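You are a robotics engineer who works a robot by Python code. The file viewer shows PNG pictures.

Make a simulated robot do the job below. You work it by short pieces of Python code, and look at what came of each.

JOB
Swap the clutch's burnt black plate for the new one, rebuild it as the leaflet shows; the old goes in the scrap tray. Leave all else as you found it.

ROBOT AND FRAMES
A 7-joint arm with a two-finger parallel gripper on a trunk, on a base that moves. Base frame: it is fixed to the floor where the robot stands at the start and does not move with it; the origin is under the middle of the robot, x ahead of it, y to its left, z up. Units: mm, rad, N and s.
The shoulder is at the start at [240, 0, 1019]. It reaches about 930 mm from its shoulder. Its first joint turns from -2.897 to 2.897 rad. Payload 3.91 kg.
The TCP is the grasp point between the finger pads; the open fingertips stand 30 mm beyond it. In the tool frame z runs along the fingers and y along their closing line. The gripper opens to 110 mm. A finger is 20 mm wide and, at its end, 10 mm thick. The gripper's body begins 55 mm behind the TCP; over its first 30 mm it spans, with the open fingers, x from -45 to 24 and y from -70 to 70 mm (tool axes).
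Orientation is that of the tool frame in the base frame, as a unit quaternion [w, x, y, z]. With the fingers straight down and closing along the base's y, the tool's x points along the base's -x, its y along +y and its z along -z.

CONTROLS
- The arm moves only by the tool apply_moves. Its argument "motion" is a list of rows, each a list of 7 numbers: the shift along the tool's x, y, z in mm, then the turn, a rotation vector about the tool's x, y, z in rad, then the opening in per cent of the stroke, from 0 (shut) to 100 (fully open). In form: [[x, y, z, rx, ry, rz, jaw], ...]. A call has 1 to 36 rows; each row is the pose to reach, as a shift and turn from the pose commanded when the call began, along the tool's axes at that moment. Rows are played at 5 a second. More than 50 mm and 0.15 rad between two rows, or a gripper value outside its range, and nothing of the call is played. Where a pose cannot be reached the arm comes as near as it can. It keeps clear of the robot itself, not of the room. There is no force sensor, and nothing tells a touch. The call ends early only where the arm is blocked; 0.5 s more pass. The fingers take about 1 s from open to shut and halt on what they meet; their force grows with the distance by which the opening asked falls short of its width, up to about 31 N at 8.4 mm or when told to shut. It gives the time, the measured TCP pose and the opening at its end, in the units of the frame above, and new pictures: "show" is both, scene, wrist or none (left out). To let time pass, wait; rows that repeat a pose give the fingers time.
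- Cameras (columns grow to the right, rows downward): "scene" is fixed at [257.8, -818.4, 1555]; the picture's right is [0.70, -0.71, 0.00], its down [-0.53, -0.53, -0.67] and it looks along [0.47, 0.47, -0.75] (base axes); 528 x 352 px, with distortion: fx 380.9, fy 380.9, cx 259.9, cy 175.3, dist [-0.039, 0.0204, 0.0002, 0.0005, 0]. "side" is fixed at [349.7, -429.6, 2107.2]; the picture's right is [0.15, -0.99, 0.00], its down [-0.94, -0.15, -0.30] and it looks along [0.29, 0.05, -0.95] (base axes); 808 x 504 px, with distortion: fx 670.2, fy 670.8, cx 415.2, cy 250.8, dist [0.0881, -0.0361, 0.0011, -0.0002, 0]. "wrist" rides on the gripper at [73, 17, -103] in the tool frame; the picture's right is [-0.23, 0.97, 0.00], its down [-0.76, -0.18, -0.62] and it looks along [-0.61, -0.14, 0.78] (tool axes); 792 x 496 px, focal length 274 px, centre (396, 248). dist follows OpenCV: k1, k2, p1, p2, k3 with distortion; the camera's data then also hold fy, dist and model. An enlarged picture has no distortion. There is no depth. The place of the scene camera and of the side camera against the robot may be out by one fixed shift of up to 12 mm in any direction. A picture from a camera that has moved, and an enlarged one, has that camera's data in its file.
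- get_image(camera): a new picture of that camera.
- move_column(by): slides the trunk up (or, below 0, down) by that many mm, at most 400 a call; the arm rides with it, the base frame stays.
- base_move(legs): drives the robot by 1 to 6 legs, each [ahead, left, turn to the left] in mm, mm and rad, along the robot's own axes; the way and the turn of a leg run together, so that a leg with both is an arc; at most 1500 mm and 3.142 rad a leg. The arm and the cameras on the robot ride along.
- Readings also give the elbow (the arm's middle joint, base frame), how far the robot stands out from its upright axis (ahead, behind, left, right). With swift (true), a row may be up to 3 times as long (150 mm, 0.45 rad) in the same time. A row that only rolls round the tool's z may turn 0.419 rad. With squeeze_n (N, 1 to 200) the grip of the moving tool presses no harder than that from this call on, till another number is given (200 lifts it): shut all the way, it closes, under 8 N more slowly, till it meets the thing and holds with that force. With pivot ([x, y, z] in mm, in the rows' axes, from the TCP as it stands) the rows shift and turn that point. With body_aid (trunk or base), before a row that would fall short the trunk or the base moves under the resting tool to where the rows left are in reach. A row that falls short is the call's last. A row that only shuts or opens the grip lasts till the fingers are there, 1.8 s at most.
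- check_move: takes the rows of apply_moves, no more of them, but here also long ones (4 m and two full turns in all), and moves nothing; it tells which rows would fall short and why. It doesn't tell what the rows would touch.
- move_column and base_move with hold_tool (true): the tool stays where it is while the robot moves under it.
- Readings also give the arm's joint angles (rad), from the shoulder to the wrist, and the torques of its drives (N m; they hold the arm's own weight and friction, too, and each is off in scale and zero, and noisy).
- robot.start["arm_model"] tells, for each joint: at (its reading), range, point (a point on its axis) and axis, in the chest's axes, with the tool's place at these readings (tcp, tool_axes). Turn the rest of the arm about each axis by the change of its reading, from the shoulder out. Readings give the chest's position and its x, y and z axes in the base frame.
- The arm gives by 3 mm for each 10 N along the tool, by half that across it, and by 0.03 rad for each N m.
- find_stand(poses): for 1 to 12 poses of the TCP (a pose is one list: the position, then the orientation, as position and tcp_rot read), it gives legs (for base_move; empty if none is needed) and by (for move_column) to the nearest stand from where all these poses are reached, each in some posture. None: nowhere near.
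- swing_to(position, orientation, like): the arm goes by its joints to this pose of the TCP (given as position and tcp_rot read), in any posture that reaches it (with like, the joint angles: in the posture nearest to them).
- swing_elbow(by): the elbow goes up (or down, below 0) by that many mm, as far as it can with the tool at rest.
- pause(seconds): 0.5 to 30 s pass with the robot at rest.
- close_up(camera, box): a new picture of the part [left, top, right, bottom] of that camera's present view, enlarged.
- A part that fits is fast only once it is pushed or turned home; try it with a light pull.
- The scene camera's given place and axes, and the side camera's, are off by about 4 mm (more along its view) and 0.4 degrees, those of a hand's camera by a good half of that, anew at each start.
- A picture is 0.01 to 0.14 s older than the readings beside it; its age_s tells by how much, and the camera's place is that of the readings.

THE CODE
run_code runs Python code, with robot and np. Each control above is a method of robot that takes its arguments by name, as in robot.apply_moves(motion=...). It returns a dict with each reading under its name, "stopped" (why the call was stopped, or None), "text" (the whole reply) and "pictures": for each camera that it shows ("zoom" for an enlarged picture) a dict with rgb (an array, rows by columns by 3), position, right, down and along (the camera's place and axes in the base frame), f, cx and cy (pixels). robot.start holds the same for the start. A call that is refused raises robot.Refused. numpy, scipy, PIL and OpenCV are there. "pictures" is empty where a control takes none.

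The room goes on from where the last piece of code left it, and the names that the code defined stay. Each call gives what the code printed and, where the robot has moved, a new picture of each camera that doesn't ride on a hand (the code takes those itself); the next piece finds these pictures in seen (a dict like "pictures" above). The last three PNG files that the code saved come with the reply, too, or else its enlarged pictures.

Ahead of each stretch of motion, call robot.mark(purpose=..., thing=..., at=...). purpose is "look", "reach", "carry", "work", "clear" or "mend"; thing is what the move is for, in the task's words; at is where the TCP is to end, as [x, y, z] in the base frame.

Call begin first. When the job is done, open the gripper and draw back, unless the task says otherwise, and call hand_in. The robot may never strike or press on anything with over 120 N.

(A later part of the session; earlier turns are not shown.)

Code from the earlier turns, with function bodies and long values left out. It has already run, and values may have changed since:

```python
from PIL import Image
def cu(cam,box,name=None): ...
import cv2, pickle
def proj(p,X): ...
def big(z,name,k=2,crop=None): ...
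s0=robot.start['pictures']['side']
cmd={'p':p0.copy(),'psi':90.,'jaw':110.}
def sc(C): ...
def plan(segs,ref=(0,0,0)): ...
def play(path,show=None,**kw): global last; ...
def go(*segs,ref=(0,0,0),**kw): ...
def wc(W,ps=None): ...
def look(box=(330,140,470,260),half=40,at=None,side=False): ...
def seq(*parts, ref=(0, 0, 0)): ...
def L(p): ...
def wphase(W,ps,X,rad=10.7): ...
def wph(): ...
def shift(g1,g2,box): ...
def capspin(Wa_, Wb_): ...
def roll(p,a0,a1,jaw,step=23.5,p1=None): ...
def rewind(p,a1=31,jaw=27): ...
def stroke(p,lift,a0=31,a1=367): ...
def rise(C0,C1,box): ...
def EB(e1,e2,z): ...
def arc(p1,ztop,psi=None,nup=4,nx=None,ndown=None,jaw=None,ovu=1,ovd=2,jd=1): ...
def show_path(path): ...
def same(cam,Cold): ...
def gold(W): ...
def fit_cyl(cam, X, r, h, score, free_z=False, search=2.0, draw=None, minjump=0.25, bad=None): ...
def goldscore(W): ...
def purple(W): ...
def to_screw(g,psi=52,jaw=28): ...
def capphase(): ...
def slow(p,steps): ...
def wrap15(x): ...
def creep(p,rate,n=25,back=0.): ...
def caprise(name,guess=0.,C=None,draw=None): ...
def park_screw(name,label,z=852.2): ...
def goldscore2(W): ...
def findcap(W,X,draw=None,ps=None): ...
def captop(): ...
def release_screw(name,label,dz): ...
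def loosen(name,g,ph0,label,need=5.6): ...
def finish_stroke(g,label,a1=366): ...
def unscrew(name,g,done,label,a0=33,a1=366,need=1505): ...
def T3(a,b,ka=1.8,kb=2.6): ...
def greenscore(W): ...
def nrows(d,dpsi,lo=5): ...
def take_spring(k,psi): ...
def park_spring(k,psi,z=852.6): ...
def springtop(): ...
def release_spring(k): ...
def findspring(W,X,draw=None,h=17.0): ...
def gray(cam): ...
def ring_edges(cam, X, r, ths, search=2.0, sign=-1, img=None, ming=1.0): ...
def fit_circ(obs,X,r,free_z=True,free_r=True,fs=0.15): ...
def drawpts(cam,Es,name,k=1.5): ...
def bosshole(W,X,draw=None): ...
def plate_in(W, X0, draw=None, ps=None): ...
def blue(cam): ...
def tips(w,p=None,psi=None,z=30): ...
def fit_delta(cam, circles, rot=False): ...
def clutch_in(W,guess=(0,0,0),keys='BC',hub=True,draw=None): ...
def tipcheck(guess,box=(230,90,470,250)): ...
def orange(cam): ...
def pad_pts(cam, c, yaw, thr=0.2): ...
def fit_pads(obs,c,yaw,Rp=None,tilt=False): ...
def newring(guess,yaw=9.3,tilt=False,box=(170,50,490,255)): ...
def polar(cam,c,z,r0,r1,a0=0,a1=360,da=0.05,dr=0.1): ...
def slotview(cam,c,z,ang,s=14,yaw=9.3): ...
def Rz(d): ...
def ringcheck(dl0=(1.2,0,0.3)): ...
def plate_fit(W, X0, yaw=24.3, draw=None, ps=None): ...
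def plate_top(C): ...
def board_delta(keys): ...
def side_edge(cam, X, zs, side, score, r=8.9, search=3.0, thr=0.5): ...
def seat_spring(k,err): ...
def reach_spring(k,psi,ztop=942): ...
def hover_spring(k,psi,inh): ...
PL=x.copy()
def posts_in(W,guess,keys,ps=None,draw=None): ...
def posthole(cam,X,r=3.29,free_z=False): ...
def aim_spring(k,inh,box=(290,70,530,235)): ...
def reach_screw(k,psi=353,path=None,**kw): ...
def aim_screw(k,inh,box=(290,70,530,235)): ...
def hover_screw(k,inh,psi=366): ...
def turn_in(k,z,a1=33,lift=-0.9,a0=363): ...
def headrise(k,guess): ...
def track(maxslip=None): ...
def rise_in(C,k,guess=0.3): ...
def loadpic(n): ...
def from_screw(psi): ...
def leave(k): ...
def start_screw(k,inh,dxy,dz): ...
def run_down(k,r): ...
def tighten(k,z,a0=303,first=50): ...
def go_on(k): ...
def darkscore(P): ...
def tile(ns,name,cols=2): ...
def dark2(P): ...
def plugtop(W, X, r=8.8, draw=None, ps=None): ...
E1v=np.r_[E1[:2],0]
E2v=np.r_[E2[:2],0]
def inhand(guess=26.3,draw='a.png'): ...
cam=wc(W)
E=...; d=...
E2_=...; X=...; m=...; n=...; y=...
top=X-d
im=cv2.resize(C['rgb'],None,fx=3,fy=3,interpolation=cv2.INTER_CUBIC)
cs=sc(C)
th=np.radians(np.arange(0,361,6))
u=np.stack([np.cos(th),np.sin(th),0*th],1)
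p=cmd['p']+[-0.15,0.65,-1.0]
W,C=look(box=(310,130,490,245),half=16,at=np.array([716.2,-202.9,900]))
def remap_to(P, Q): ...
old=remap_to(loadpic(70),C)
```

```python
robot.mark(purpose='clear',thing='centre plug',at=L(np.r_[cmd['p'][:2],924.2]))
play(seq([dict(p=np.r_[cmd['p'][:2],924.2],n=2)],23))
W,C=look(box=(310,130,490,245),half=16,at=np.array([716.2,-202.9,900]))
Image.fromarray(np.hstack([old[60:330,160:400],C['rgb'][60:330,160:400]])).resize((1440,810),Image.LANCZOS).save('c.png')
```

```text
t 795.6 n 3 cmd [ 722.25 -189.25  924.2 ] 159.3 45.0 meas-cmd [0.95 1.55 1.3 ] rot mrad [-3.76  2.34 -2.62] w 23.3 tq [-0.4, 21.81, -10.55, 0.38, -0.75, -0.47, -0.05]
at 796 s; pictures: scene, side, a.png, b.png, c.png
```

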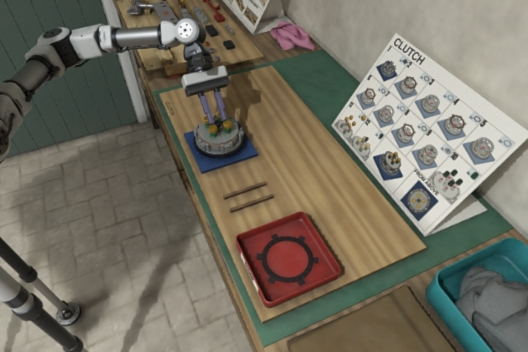

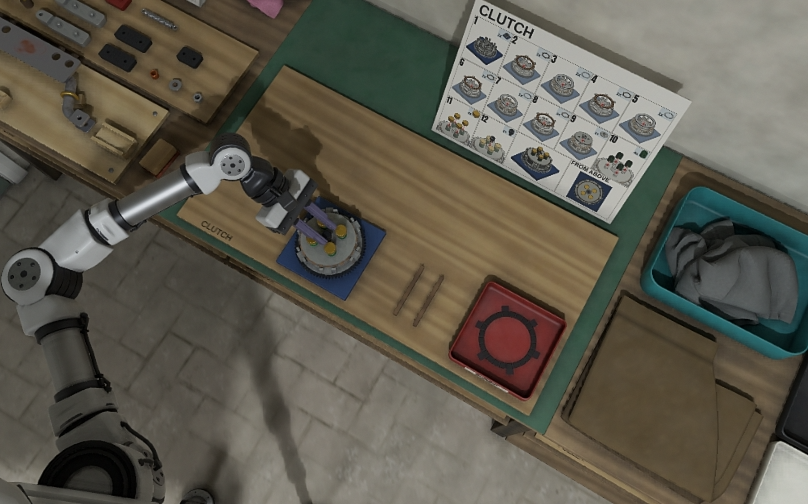

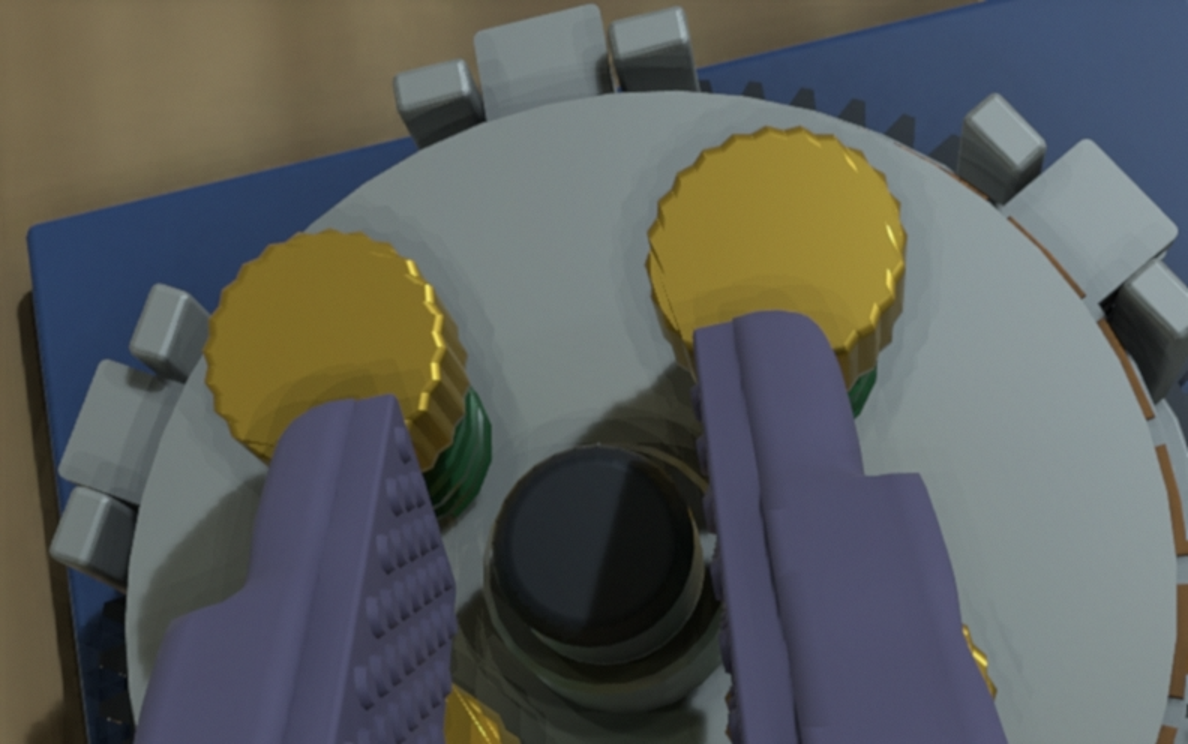

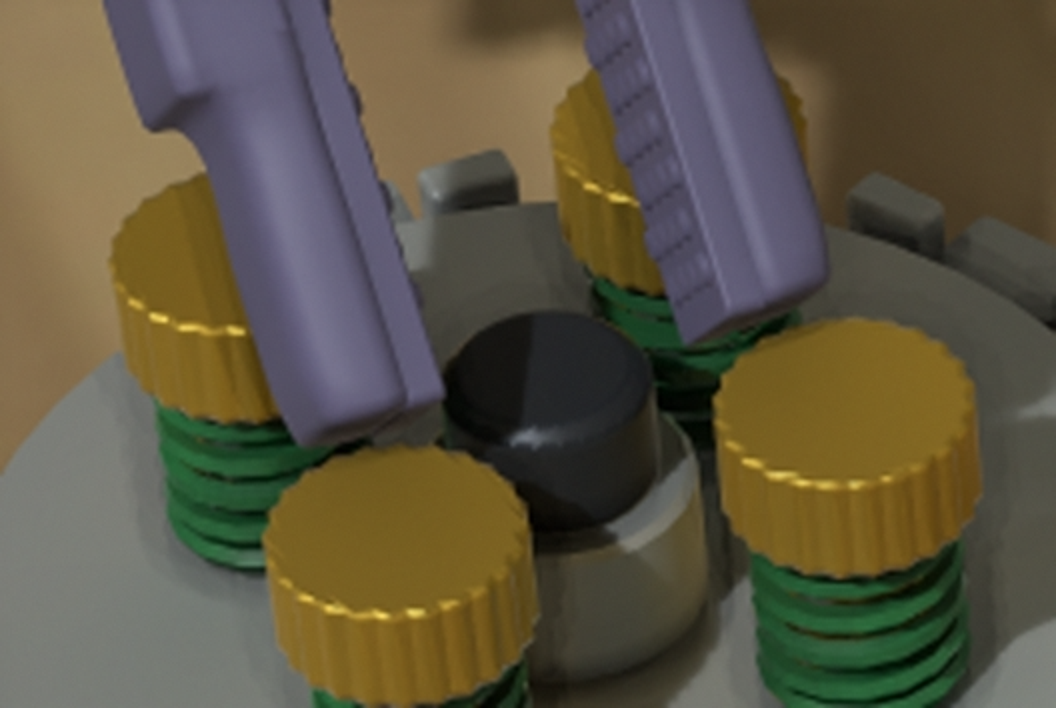

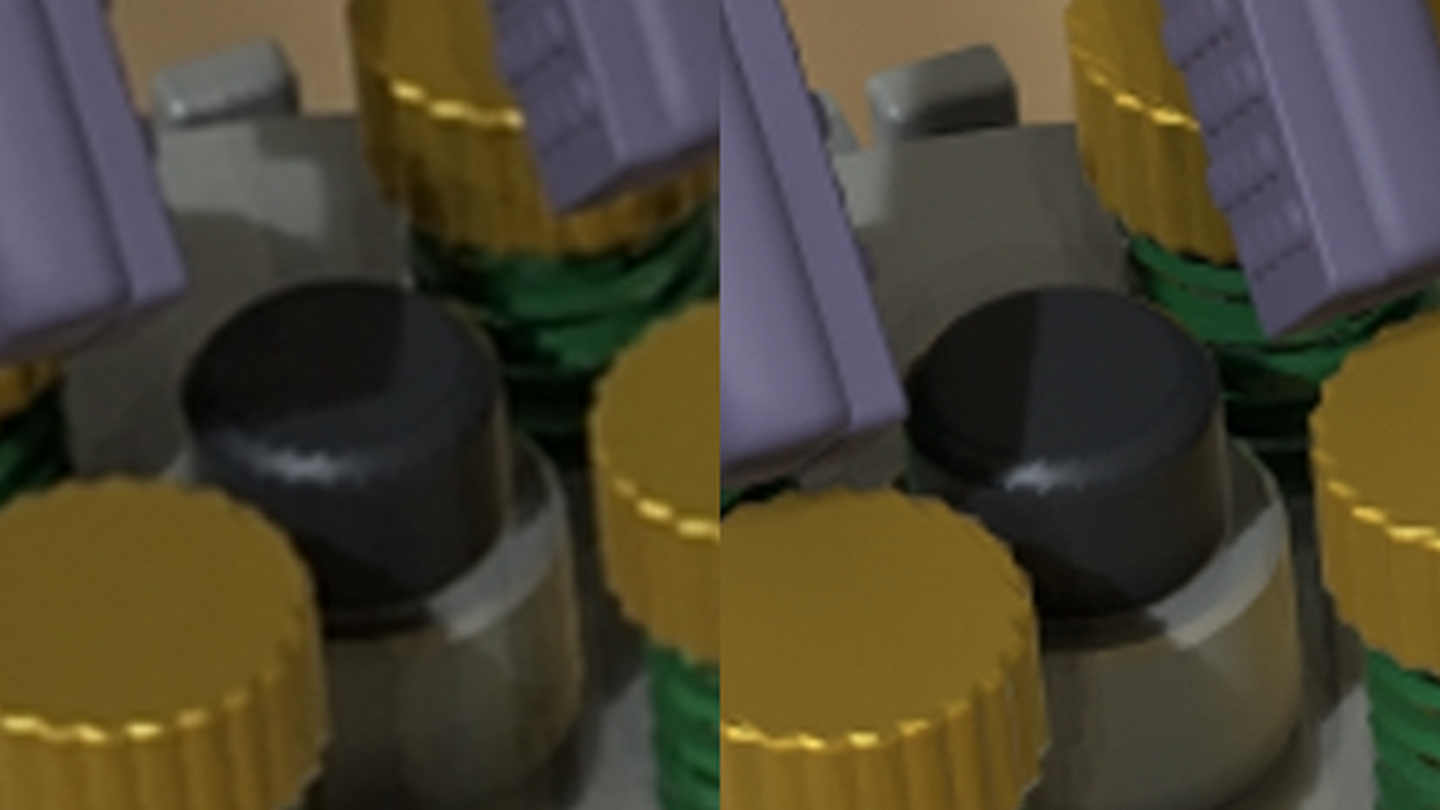

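```python
robot.mark(purpose='work',thing='centre plug',at=L(np.r_[cmd['p'][:2],927.5]))
q=cmd['p'][:2]+np.array([-0.3,-0.8])
play(seq([dict(p=np.r_[q,933],n=3)],0,[dict(p=np.r_[q,924.0],n=5)]))
W,C=look(box=(310,130,490,245),half=16,at=np.array([716.2,-202.9,900]))
Image.fromarray(np.hstack([old[60:330,160:400],C['rgb'][60:330,160:400]])).resize((1440,810),Image.LANCZOS).save('c.png')
```

```text
t 798.2 n 9 cmd [ 721.95 -190.05  924.  ] 159.3 45.0 meas-cmd [0.15 0.35 4.2 ] rot mrad [-10.71  -0.6    2.01] w 0.1 tq [-1.74, 18.58, -6.13, 0.97, 0.33, 0.99, 0.02]
at 798 s; pictures: scene, side, a.png, b.png, c.png
```

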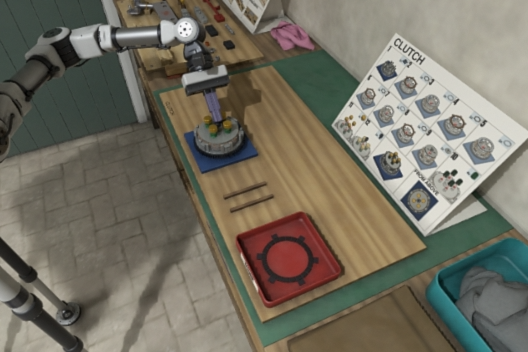

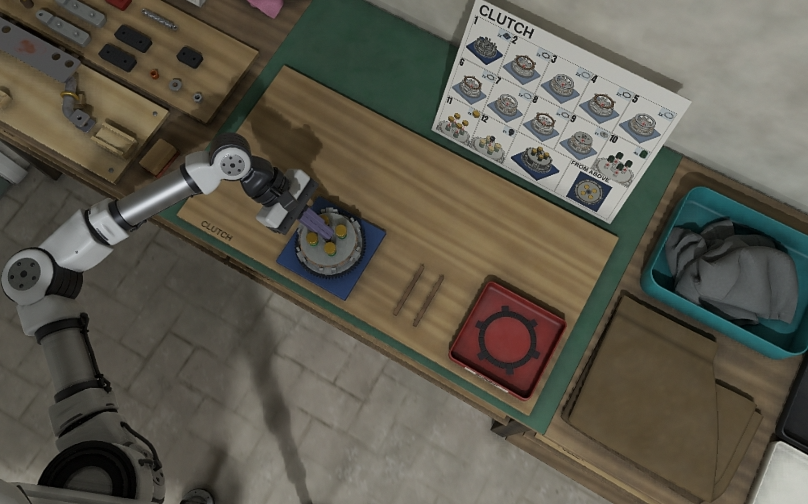

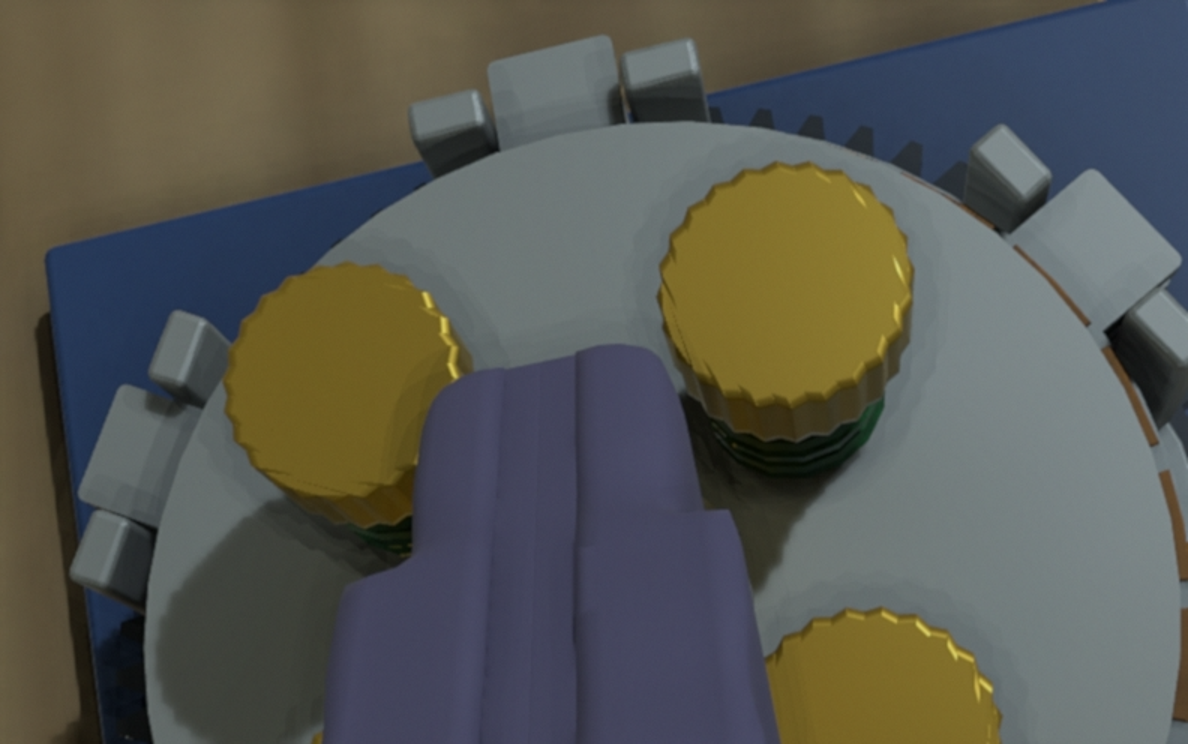

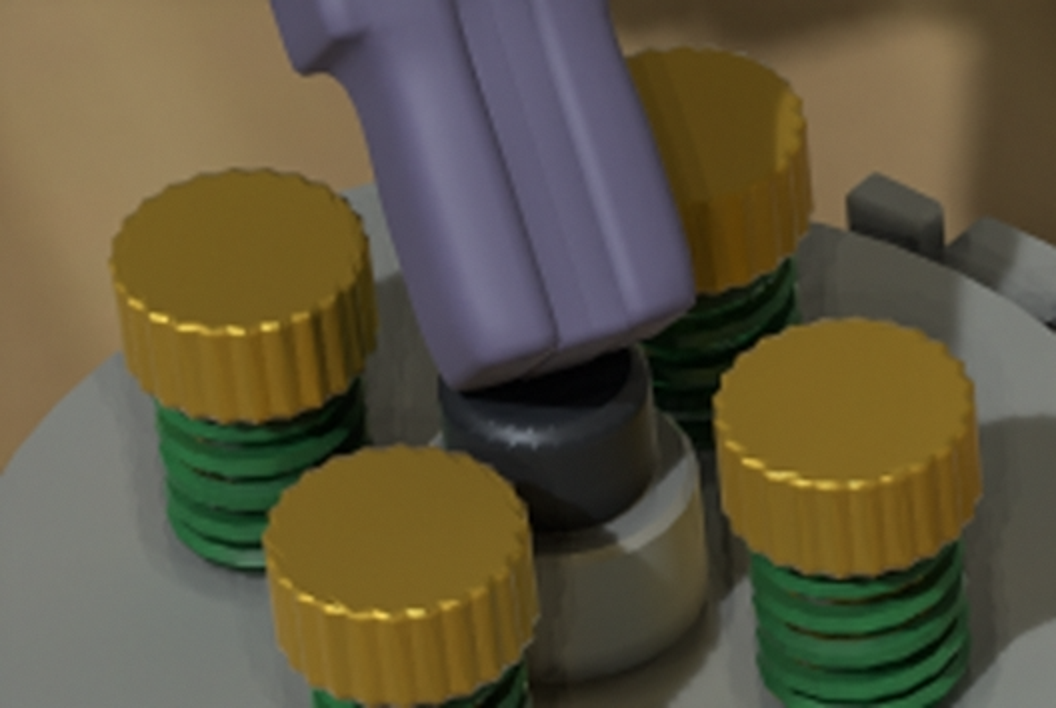

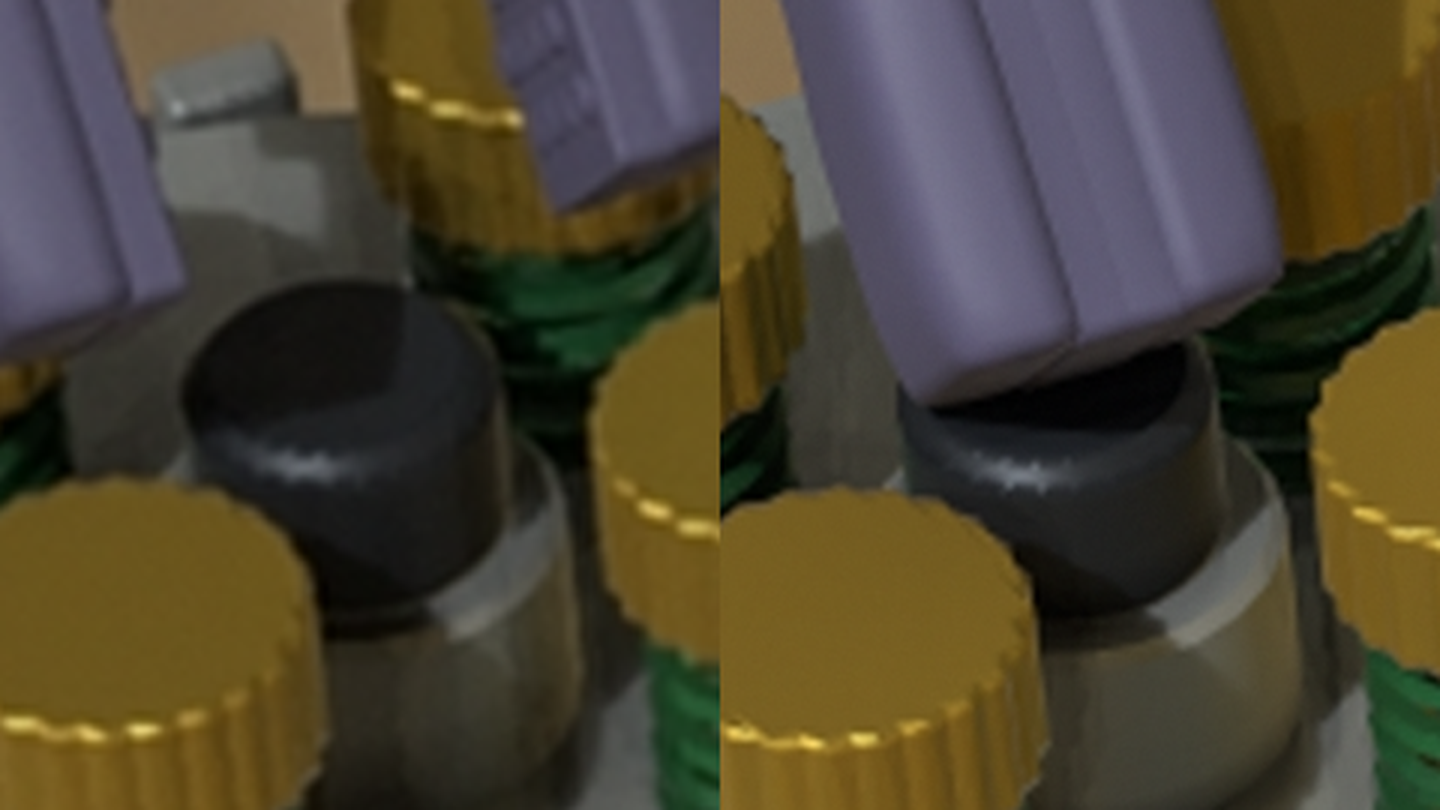

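```python
end=np.array([722.,-120.,1050.])
robot.mark(purpose='clear',thing='centre plug',at=L(end))
play(plan([dict(p=np.r_[cmd['p'][:2],975],n=5),dict(p=end,n=7,ov=2,jaw=110,jd=1)]))
C=cu('scene',[178,105,262,175]); big(C,'a.png',2)
S=cu('side',[255,190,405,305]); big(S,'b.png',1.5)
W=cu('wrist',[280,60,520,220]); big(W,'c.png',1.5)
```

```text
t 800.6 n 10 cmd [ 722. -120. 1050.] 159.3 45.0 meas-cmd [-0.8  1.5  0.6] rot mrad [-5.55 -0.22  1.65] w 110.1 tq [-0.99, 21.85, -10.38, -0.98, -0.9, -0.29, 0.02]
at 801 s; pictures: scene, side, a.png, b.png, c.png
```

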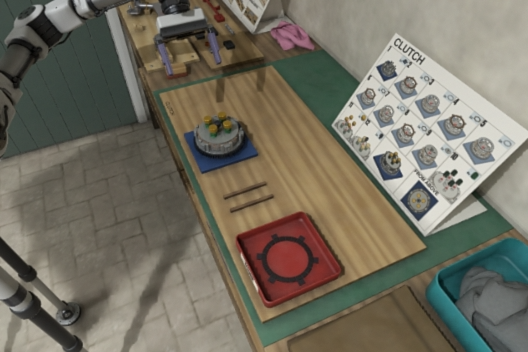

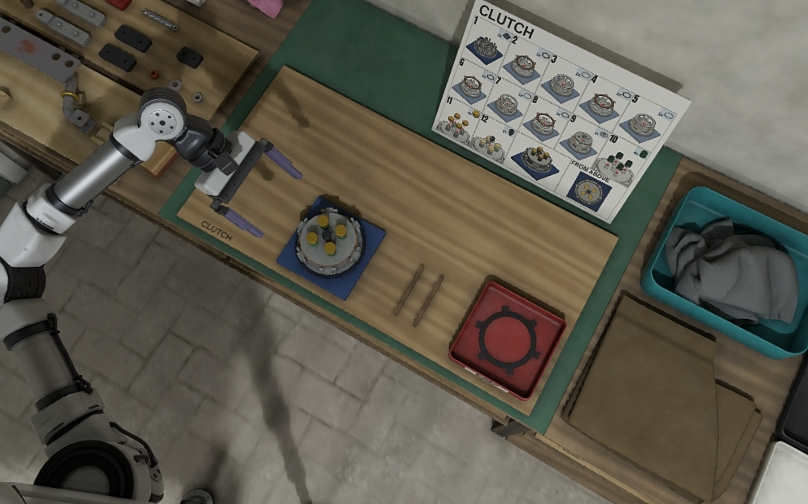

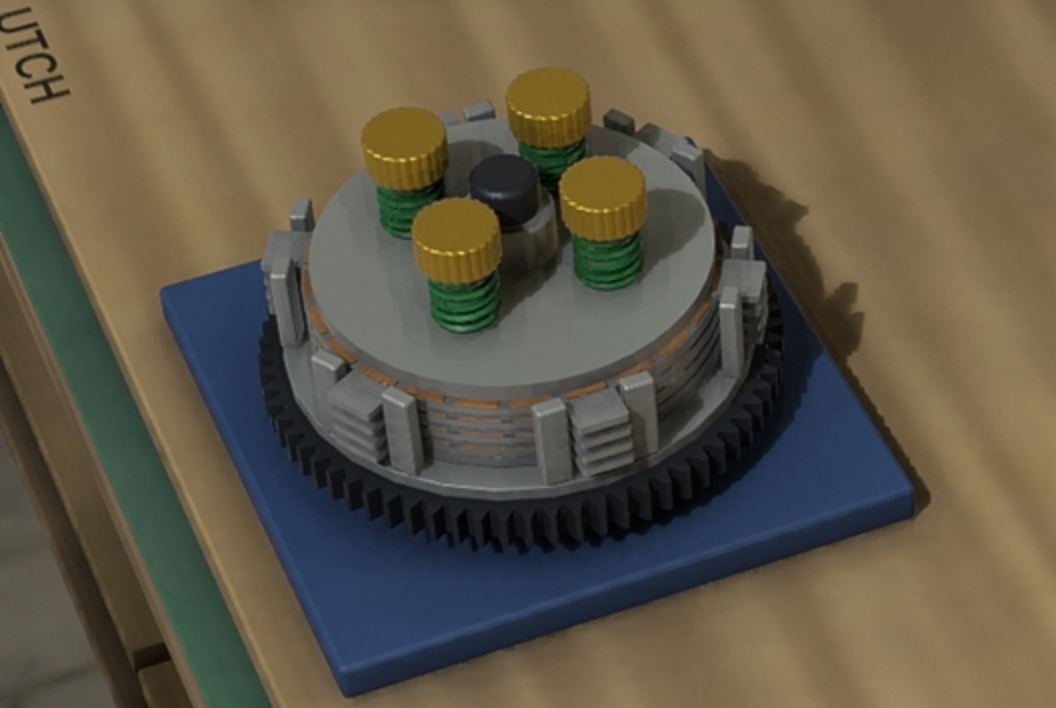

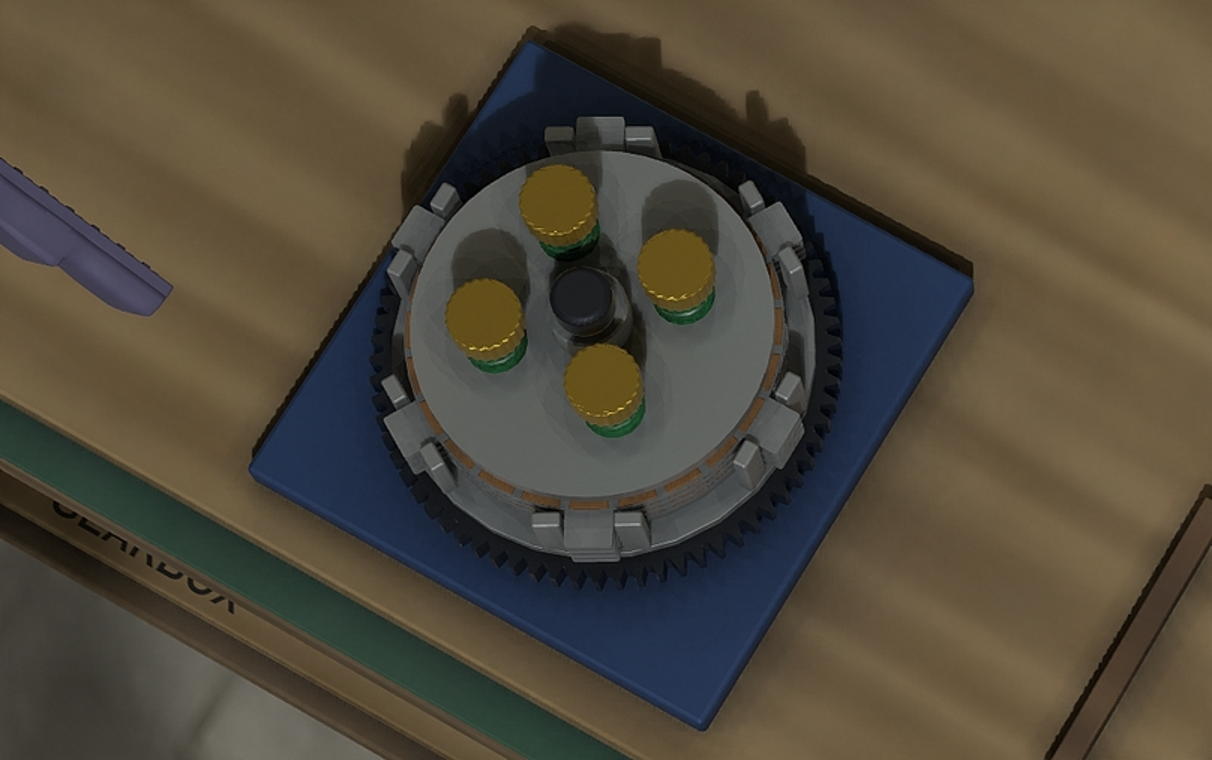

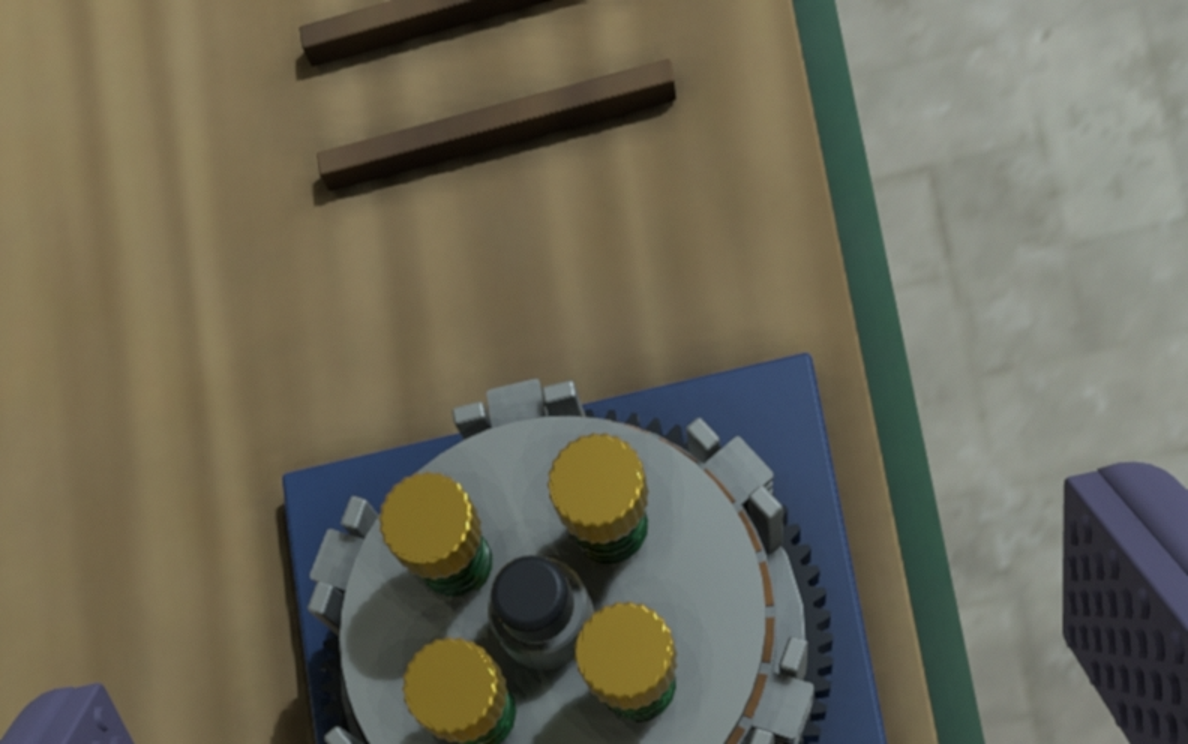

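```python
P0=loadpic(17); 
C=cu('scene',[186,108,252,152]); old=remap_to(P0,C)
Image.fromarray(np.vstack([old,C['rgb']])).resize((1056,1408),Image.LANCZOS).save('a.png')
oldC=dict(C); oldC['rgb']=old
for k in 'ABCD':
    try: print(k,'now',rise_in(C,k)[:1],'start',rise_in(oldC,k)[:1])
    except Exception as e: print(k,e)
S1=robot.get_image(camera='side')['pictures']['side']
Image.fromarray(np.vstack([s0['rgb'],S1['rgb']])).resize((1212,1512),Image.LANCZOS).save('b.png')
T=cu('side',[430,265,590,410]); Lf=cu('side',[425,0,695,230])
Image.fromarray(np.hstack([cv2.resize(T['rgb'],(int(T['rgb'].shape[1]*700/T['rgb'].shape[0]),700)),cv2.resize(Lf['rgb'],(int(Lf['rgb'].shape[1]*700/Lf['rgb'].shape[0]),700))])).save('c.png')
```

```text
A list index out of range
B list index out of range
C list index out of range
D list index out of range
at 801 s; pictures: a.png, b.png
```

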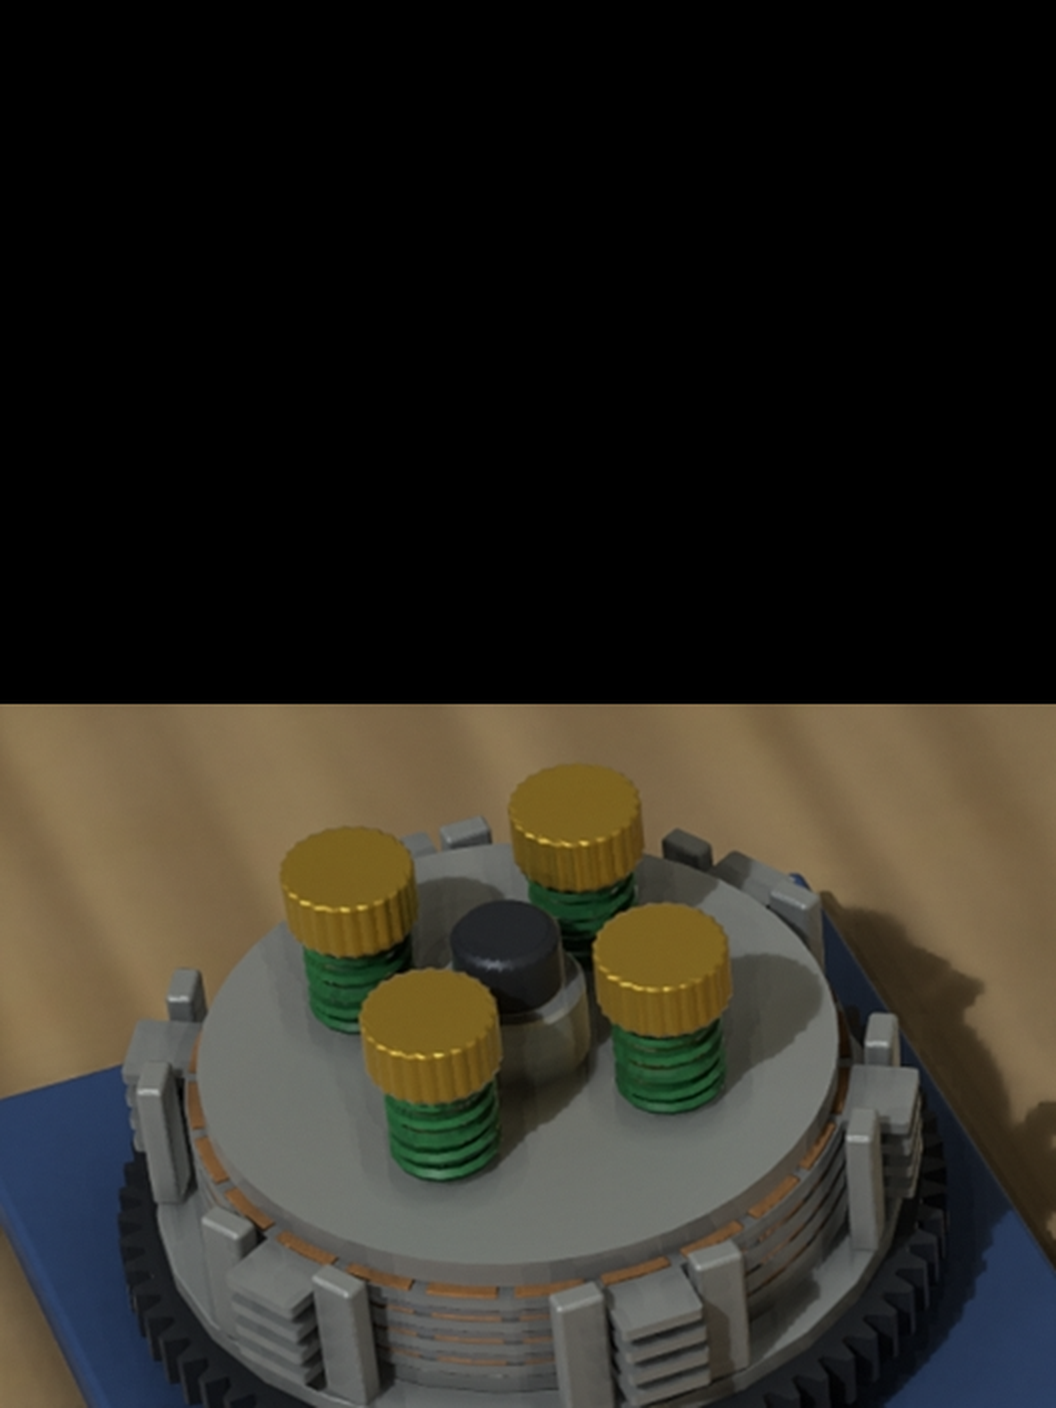

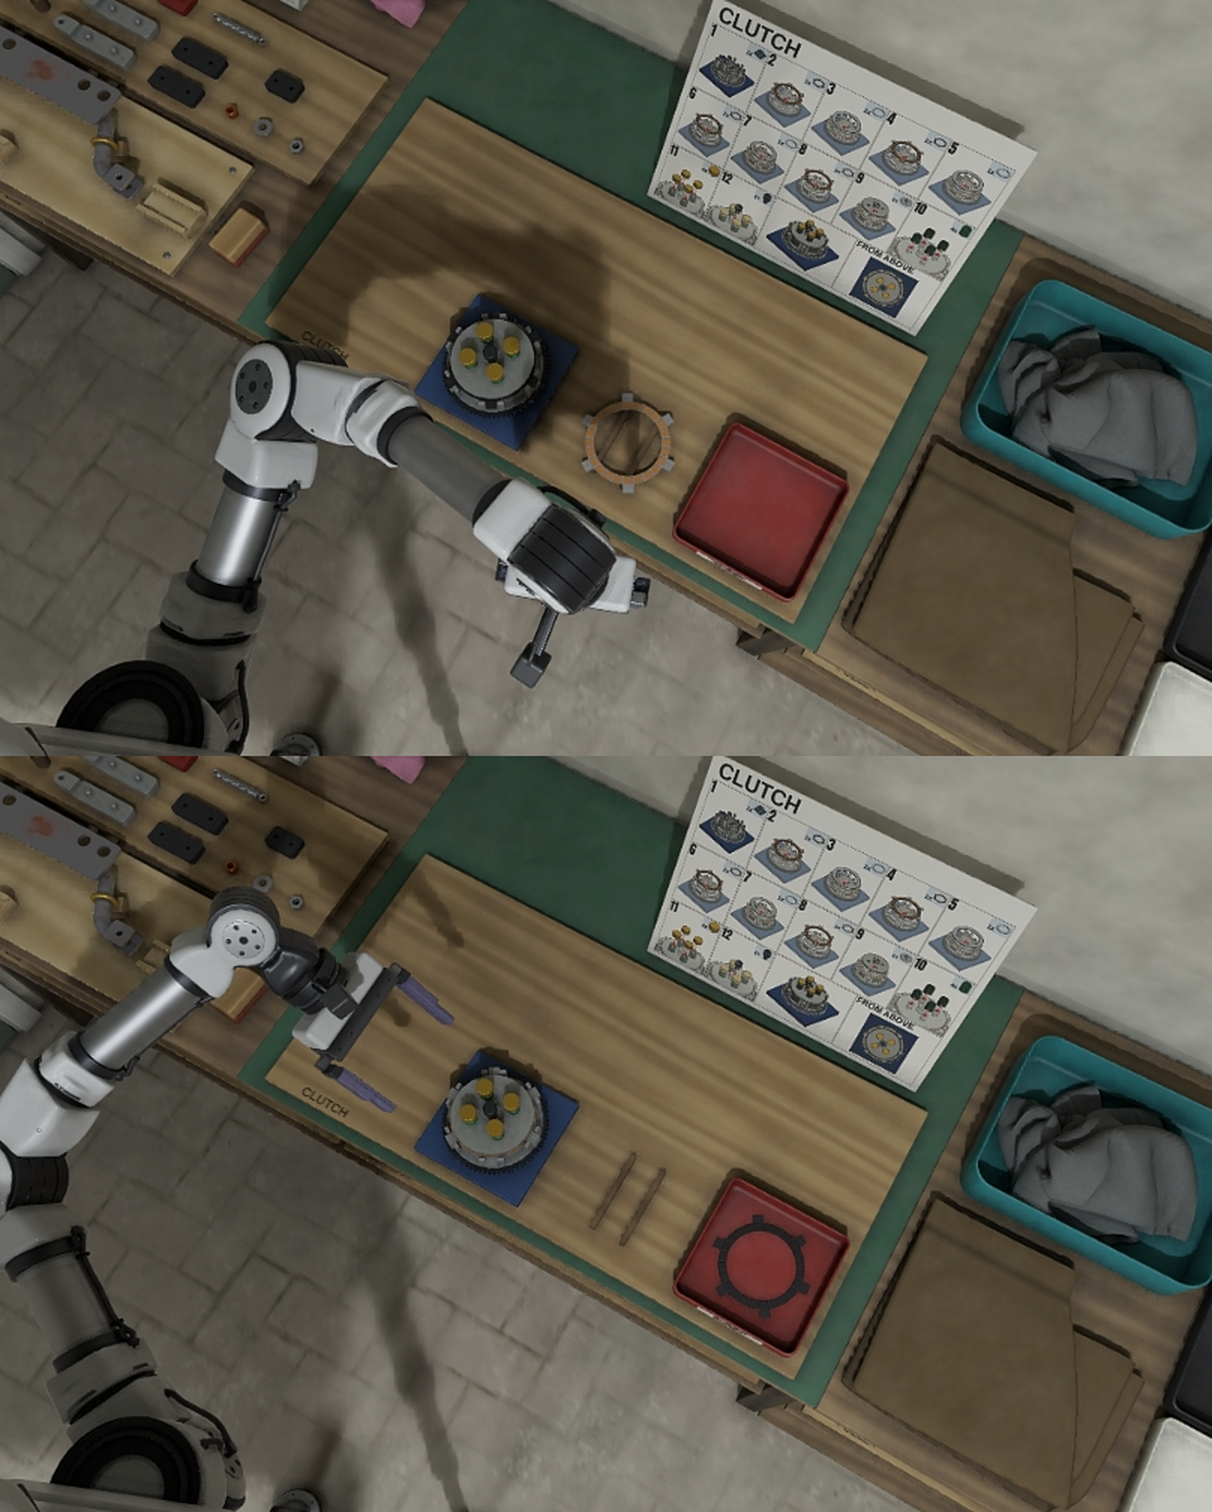

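```python
best=None
for n in (9,10,15,21,28,92):
    P=loadpic(n); o=remap_to(P,C); cov=(o.sum(2)>0).mean(); print(n,round(P['f']),round(cov,2))
    if n in (9,10,15) and cov>0.9 and (best is None or P['f']>best[0]): best=(P['f'],n,o)
old=best[2]; print('using',best[1])
Image.fromarray(np.vstack([old,C['rgb']])).resize((1056,1408),Image.LANCZOS).save('a.png')
oldC=dict(C); oldC['rgb']=old
for k in 'ABCD':
    print(k,'now',rise_in(C,k)[0],'start',rise_in(oldC,k)[0])
```

```text
9 1793 1.0
10 2230 0.0
15 1793 1.0
21 1488 0.45
28 1492 1.0
92 2685 0.95
using 9
A now 0.11 start 0.46
B now -0.03 start 0.64
C now 0.7 start 1.0
D now 0.03 start 0.78
at 801 s; pictures: a.png
```

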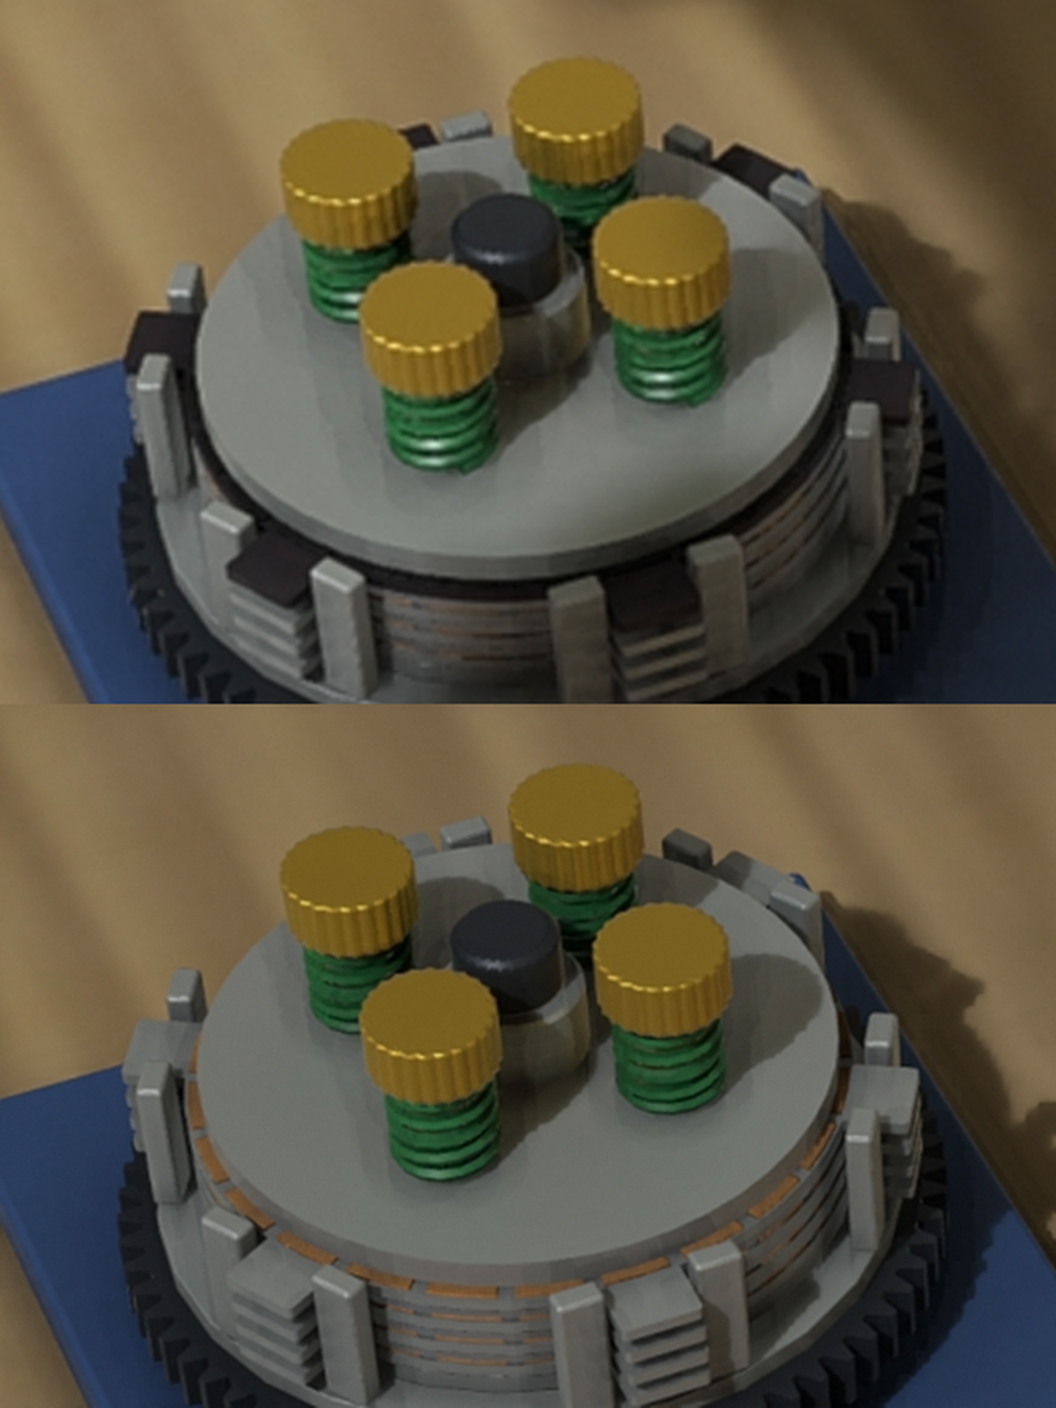

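Request:
hand_in()

```text
Handed in.
```

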